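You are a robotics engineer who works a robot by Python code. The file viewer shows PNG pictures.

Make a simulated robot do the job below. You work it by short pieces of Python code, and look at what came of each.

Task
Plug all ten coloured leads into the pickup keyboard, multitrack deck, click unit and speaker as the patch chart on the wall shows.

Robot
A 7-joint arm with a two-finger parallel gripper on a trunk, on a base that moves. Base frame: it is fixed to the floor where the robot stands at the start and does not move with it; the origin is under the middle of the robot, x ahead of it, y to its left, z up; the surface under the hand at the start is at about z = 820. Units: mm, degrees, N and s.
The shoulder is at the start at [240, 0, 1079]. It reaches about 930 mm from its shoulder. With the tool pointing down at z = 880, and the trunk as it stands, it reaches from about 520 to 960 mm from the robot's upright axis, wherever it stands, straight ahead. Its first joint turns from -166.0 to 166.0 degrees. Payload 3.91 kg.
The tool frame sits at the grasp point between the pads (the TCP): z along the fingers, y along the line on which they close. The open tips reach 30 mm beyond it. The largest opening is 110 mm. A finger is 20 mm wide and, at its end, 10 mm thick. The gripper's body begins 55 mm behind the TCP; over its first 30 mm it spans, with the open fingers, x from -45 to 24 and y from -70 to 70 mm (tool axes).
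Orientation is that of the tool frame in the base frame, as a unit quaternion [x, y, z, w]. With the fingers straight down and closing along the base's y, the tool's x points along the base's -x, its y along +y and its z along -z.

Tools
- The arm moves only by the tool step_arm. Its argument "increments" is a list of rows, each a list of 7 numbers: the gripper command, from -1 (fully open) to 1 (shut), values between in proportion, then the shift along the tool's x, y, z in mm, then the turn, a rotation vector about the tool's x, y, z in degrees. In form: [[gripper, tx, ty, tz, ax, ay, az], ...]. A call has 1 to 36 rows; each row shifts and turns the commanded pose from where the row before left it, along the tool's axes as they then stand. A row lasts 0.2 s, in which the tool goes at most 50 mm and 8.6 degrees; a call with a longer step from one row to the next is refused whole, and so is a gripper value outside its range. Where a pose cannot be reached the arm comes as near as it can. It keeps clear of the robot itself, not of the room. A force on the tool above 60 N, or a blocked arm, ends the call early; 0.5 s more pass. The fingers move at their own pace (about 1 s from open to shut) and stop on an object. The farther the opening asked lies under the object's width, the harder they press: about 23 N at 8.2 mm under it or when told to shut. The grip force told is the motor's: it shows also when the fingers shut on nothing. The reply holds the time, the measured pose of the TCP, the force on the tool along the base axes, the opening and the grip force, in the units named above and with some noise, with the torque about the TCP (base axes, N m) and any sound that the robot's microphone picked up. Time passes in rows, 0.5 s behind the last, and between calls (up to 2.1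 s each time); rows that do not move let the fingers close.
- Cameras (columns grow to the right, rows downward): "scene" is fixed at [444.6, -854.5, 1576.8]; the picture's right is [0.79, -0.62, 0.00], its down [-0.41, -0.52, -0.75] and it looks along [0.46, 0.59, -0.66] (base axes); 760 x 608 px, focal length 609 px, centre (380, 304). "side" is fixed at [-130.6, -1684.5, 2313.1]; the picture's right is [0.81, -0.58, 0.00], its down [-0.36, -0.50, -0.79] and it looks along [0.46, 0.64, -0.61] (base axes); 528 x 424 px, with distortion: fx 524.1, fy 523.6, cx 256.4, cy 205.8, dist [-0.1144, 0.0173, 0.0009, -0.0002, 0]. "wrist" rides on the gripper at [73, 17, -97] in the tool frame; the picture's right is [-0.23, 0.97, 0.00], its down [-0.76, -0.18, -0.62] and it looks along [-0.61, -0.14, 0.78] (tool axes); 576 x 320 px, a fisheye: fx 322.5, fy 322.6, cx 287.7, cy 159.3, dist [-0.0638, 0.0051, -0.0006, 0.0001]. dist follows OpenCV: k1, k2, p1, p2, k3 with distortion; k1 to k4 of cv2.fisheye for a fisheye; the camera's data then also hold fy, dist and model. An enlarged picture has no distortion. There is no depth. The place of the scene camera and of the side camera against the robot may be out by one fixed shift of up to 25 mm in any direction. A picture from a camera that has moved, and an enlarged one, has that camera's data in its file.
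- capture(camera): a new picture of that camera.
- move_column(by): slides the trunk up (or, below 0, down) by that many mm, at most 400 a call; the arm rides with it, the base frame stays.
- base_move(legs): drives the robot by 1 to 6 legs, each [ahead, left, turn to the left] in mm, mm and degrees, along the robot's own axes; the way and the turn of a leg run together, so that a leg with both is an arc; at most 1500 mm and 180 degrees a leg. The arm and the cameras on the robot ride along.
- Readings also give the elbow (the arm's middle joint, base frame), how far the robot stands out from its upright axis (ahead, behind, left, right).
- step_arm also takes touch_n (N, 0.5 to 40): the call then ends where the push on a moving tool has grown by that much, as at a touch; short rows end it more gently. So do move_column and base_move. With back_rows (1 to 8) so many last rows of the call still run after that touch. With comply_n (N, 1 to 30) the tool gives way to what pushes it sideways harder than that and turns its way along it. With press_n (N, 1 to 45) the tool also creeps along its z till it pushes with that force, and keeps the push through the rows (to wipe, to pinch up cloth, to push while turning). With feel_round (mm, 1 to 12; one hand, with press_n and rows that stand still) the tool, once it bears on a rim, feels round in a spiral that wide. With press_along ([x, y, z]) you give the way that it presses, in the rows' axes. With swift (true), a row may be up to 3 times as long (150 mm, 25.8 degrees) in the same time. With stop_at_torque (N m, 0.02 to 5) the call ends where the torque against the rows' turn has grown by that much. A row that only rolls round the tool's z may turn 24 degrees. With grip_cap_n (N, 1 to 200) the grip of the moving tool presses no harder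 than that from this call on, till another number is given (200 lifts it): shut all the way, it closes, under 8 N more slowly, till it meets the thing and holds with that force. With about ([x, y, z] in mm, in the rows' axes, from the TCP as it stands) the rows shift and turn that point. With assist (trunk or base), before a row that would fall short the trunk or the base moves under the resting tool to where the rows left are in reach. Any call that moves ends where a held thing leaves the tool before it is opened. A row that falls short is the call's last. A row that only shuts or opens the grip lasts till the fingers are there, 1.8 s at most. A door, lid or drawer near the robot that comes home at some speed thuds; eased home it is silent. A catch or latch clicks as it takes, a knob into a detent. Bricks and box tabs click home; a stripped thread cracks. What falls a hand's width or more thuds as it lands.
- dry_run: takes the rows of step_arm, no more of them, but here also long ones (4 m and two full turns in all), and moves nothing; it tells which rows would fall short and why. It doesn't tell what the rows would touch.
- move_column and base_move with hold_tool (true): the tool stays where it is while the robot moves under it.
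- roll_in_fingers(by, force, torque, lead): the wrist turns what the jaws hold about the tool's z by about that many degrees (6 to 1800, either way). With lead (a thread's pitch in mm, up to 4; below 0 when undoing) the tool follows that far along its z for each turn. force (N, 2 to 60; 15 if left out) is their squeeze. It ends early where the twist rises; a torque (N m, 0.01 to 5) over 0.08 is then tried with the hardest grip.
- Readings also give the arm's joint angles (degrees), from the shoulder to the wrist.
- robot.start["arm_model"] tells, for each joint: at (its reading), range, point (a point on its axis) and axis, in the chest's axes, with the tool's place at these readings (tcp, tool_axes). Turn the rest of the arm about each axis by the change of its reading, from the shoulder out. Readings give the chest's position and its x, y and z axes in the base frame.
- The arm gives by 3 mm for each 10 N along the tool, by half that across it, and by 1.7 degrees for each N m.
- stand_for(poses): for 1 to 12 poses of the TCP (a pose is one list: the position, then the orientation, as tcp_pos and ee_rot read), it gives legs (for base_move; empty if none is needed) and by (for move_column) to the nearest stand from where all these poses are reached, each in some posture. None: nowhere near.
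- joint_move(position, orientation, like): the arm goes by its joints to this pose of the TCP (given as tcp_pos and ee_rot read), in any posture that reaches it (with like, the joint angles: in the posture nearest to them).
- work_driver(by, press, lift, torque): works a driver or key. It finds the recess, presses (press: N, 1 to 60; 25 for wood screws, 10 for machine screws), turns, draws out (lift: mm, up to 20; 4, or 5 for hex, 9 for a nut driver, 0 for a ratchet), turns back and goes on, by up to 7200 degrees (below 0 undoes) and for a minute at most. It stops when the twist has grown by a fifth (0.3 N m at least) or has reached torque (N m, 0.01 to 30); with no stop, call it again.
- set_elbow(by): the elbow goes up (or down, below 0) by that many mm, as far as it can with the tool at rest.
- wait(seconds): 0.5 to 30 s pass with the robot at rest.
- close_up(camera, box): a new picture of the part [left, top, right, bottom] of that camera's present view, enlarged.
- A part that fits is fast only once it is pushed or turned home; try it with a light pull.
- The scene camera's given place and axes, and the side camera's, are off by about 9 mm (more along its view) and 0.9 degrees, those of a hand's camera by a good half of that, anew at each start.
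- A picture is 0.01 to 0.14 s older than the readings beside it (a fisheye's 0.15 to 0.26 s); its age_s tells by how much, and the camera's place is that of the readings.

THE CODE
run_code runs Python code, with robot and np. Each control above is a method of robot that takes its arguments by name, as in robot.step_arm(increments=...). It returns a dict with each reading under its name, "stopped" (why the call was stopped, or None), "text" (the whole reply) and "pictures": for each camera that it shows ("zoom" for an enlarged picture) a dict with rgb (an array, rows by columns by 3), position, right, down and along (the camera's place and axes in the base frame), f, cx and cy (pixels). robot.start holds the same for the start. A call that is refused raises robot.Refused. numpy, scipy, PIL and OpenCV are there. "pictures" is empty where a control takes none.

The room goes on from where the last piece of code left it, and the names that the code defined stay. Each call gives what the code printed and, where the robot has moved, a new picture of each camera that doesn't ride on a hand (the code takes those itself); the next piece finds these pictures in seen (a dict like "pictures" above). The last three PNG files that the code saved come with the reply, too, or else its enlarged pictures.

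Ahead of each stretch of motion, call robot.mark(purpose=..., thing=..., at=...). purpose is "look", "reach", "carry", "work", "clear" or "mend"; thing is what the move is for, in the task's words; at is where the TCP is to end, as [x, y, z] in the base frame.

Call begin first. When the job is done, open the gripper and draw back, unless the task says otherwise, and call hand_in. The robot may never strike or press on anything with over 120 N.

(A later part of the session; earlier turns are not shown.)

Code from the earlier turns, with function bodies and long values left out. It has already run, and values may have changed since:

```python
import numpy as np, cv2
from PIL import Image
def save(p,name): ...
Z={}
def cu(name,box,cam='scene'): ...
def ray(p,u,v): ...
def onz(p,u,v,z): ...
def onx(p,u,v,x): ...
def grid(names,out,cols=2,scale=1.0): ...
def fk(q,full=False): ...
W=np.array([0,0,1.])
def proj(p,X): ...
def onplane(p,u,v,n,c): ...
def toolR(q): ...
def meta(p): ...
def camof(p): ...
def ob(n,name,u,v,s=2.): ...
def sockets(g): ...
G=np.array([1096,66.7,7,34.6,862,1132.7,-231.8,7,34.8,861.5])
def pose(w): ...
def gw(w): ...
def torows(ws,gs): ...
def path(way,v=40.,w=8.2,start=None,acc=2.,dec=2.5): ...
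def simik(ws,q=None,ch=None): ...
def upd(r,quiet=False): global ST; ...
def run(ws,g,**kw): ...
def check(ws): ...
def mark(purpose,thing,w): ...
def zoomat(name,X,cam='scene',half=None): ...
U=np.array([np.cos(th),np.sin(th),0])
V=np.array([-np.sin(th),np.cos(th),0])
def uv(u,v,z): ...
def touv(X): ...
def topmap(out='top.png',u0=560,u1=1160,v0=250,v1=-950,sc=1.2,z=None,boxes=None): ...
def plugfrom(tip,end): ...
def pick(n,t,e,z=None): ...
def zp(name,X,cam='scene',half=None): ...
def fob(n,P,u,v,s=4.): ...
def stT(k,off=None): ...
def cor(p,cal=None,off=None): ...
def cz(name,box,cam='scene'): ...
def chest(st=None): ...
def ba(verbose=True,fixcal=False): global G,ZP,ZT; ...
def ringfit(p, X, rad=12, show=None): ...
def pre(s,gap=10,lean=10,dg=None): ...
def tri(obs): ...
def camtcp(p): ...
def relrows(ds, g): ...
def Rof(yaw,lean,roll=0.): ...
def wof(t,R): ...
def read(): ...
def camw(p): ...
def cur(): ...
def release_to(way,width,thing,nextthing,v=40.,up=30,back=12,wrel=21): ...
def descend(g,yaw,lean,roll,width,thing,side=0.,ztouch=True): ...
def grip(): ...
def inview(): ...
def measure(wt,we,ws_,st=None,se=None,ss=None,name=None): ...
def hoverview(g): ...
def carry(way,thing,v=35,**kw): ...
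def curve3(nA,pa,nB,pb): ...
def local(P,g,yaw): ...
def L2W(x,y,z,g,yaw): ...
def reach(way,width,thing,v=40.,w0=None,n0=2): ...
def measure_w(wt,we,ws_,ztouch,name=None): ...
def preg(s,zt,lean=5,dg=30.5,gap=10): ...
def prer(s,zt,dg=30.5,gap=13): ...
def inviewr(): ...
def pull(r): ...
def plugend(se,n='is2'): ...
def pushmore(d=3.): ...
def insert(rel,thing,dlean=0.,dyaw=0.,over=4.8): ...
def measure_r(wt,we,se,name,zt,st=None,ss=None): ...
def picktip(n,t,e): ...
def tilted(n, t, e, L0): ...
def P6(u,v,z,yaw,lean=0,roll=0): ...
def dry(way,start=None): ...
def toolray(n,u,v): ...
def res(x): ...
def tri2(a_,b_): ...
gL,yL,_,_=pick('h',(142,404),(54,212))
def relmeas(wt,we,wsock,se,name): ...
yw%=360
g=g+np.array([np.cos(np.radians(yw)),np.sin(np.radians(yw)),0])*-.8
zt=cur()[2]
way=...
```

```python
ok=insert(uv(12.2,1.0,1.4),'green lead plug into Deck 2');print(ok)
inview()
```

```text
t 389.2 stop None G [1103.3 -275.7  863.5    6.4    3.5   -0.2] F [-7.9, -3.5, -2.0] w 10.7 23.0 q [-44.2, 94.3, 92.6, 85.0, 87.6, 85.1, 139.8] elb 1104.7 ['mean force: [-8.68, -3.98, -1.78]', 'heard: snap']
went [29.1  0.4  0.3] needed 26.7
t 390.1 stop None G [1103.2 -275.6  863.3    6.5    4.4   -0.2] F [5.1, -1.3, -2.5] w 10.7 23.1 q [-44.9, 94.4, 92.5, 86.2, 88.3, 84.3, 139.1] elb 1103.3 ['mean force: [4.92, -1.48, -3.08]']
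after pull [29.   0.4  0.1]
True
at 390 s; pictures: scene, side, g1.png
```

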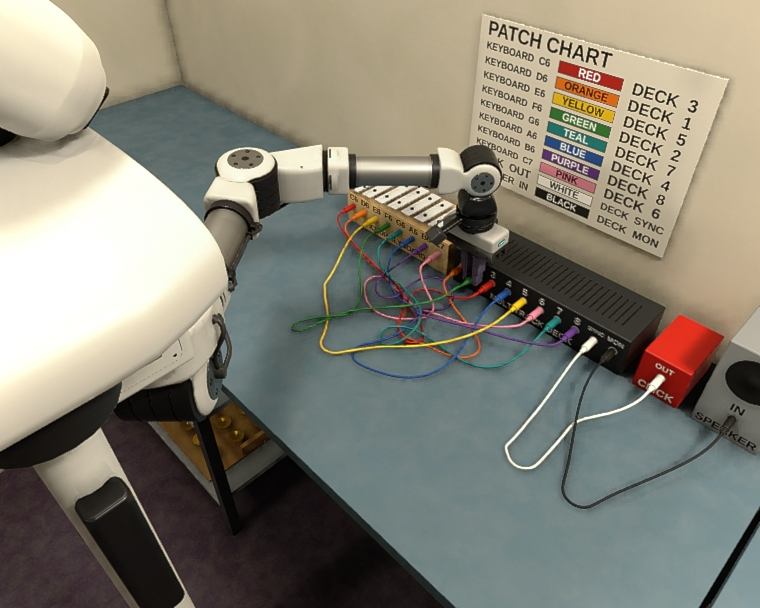

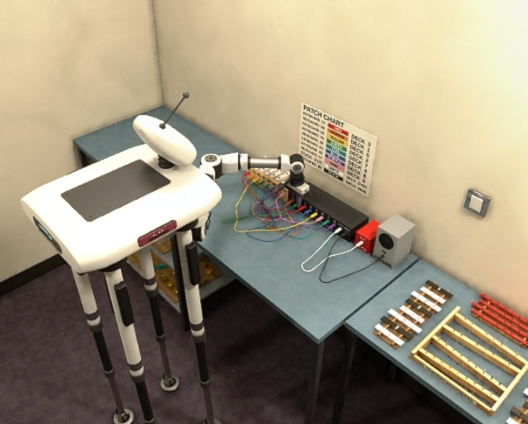

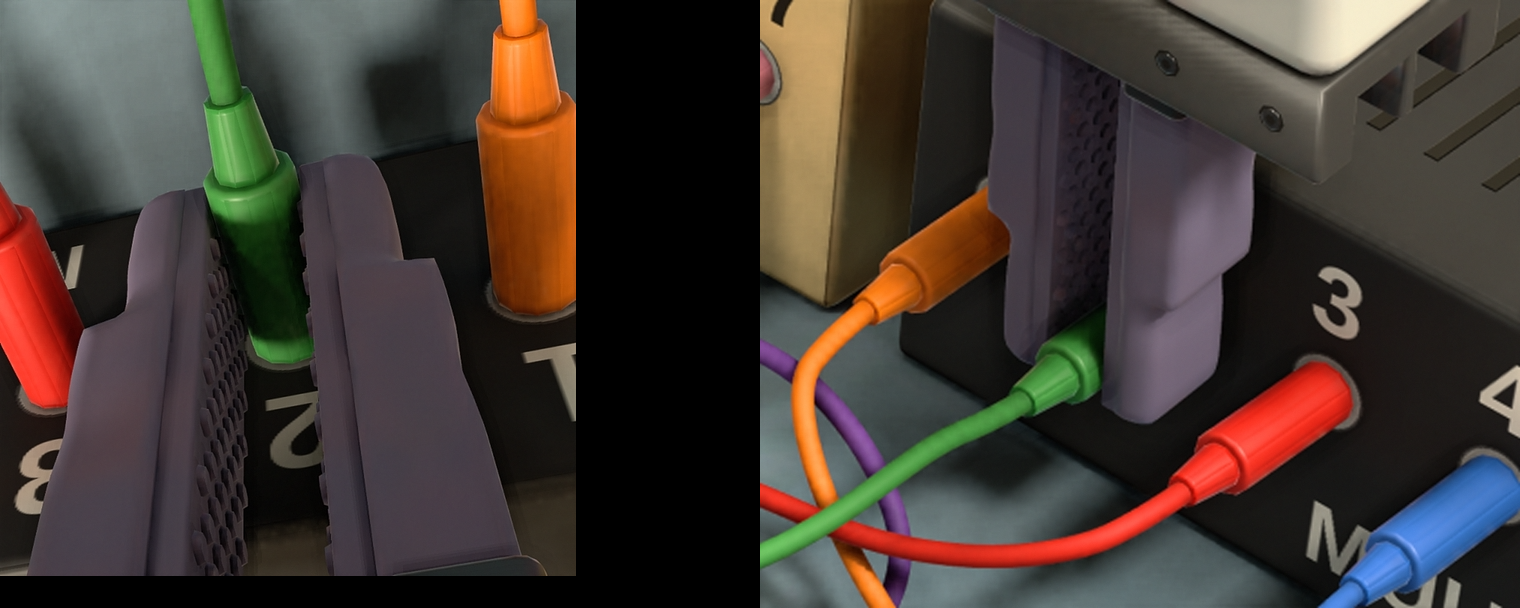

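```python
c=cur();a=c.copy();a[:3]+=W*40-U*14
way=[list(a),P6(950,-350,945,12,4),P6(800,-240,960,25,4)]
ws=path(way,v=40)
if check(ws):
    mark('clear','green lead plug in Deck 2',way[-1])
    upd(robot.step_arm(increments=[[gw(20),0,0,0,0,0,0]]),True)
    r=run(ws,[gw(20) if w[2]<c[2]+45 else -1 for w in ws[1:]])
zp('a',uv(1062,-115,864),half=42);zp('b',uv(1062,-255,864),half=42);grid(['a','b'],'g1.png')
zp('c',uv(1062,-420,864),half=48);zp('d',uv(1062,-560,864),half=48);grid(['c','d'],'g2.png')
zp('e',uv(1062,-700,864),half=55);zp('f',uv(1062,-850,864),half=48);grid(['e','f'],'g3.png')
```

```text
11 rows; q end [ -95.2  100.2   75.6  128.6   76.3   92.2  126.8 1151.5    0. ] qmin [ -95.2   94.4   75.6   86.1   76.3   84.3  125.8 1104.9] qmax [ -44.7  101.5   92.5  128.6   88.3   92.2  139.1 1157.2] | every row is in reach
t 394.1 stop None G [ 820.  -145.2  963.8   25.1    3.6    0.2] F [0.5, -1.3, 0.4] w 109.7 0.1 q [-95.2, 100.3, 75.1, 128.5, 75.7, 93.0, 126.7] elb 1153.0 []
at 394 s; pictures: scene, side, g1.png, g2.png, g3.png
```

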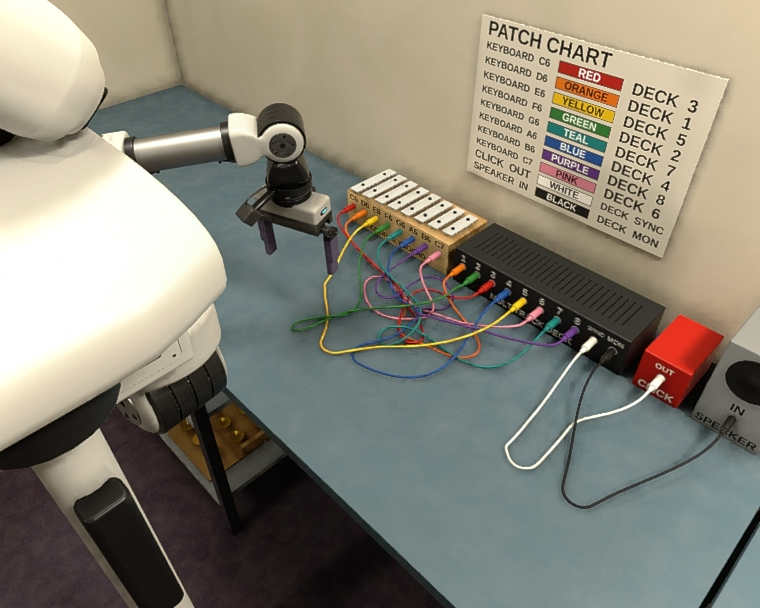

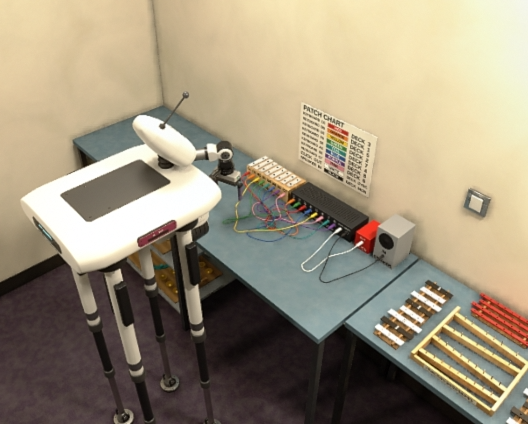

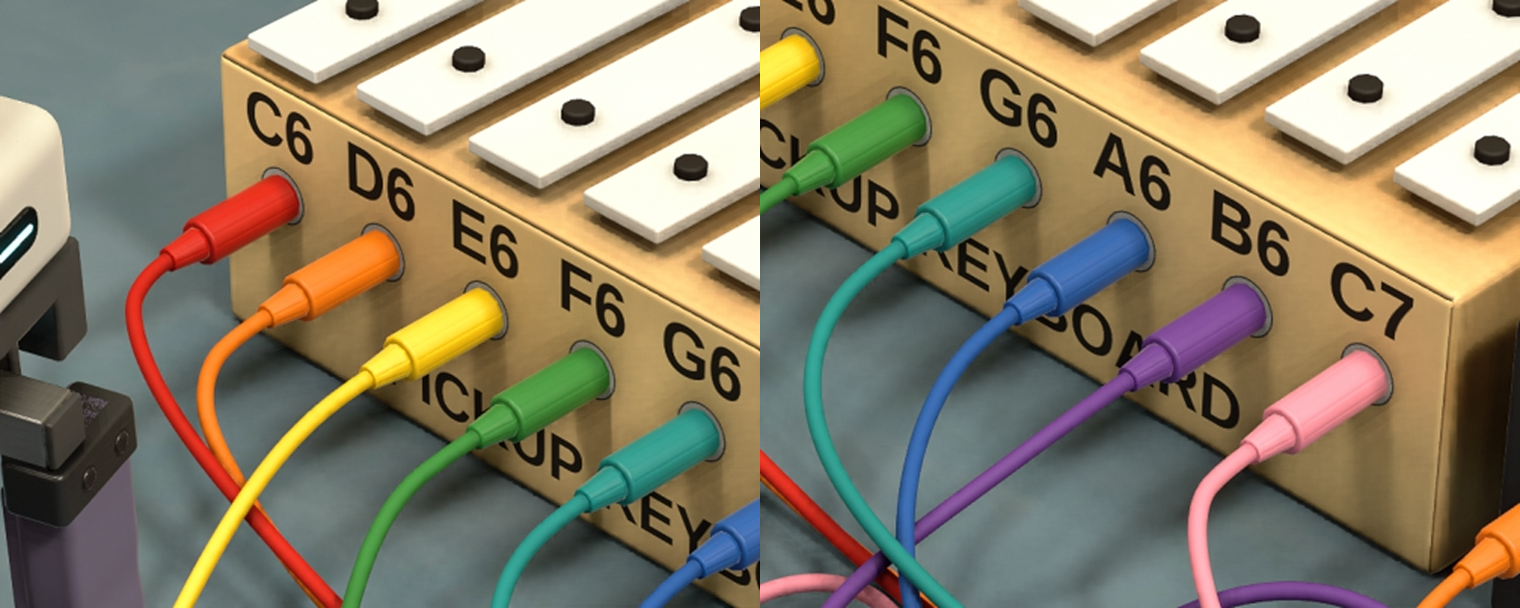

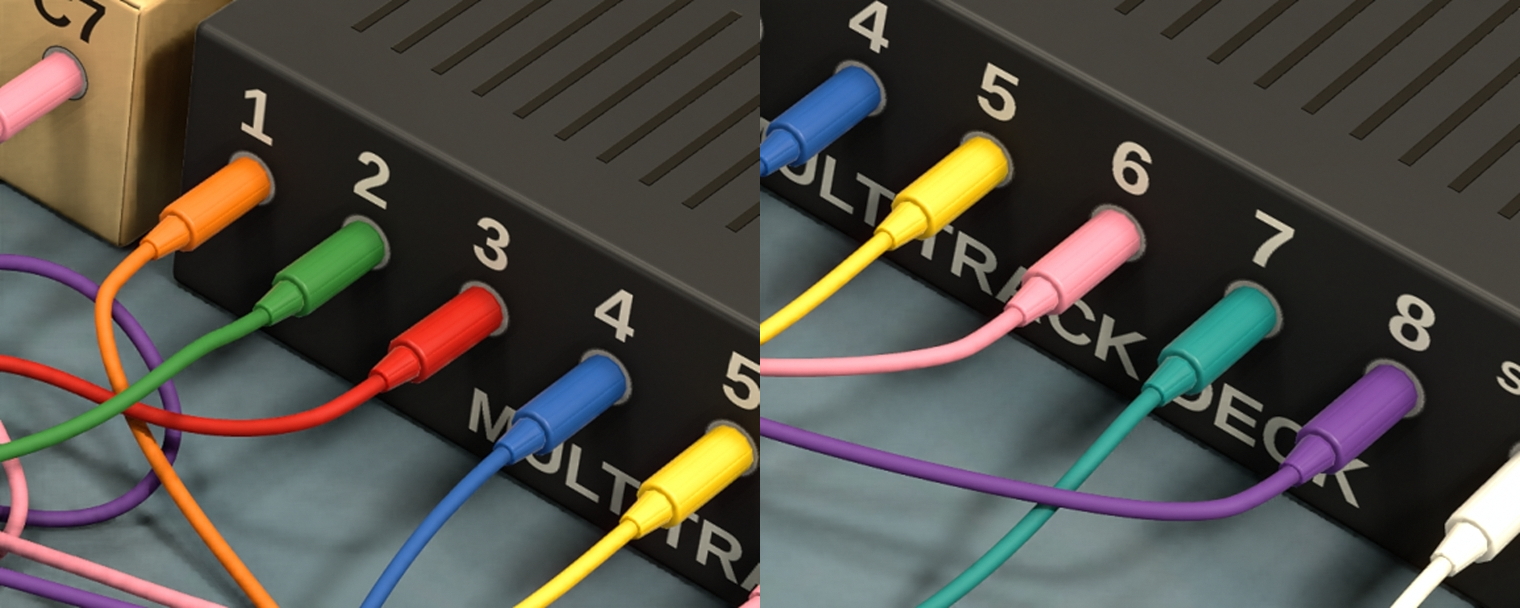

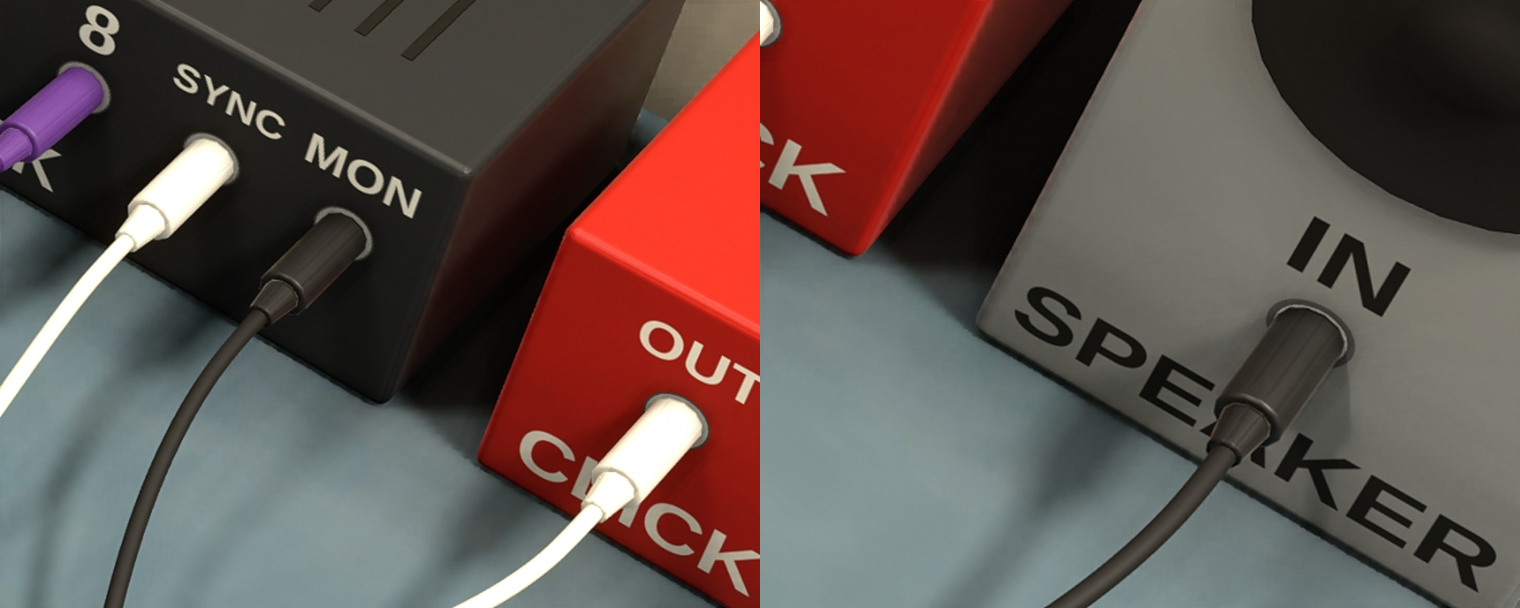

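```python
p=robot.close_up(camera='scene',box=[440,10,750,260])['pictures']['zoom']
Image.fromarray(np.asarray(p['rgb']).astype(np.uint8)).save('g1.png')
```

```text
at 394 s; pictures: g1.png
```

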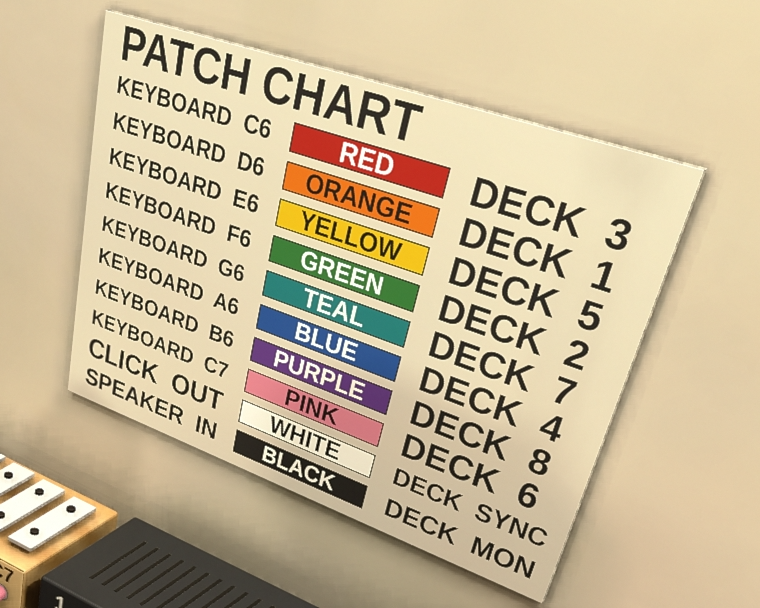

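Request:
hand_in()

```text
Handed in.
```

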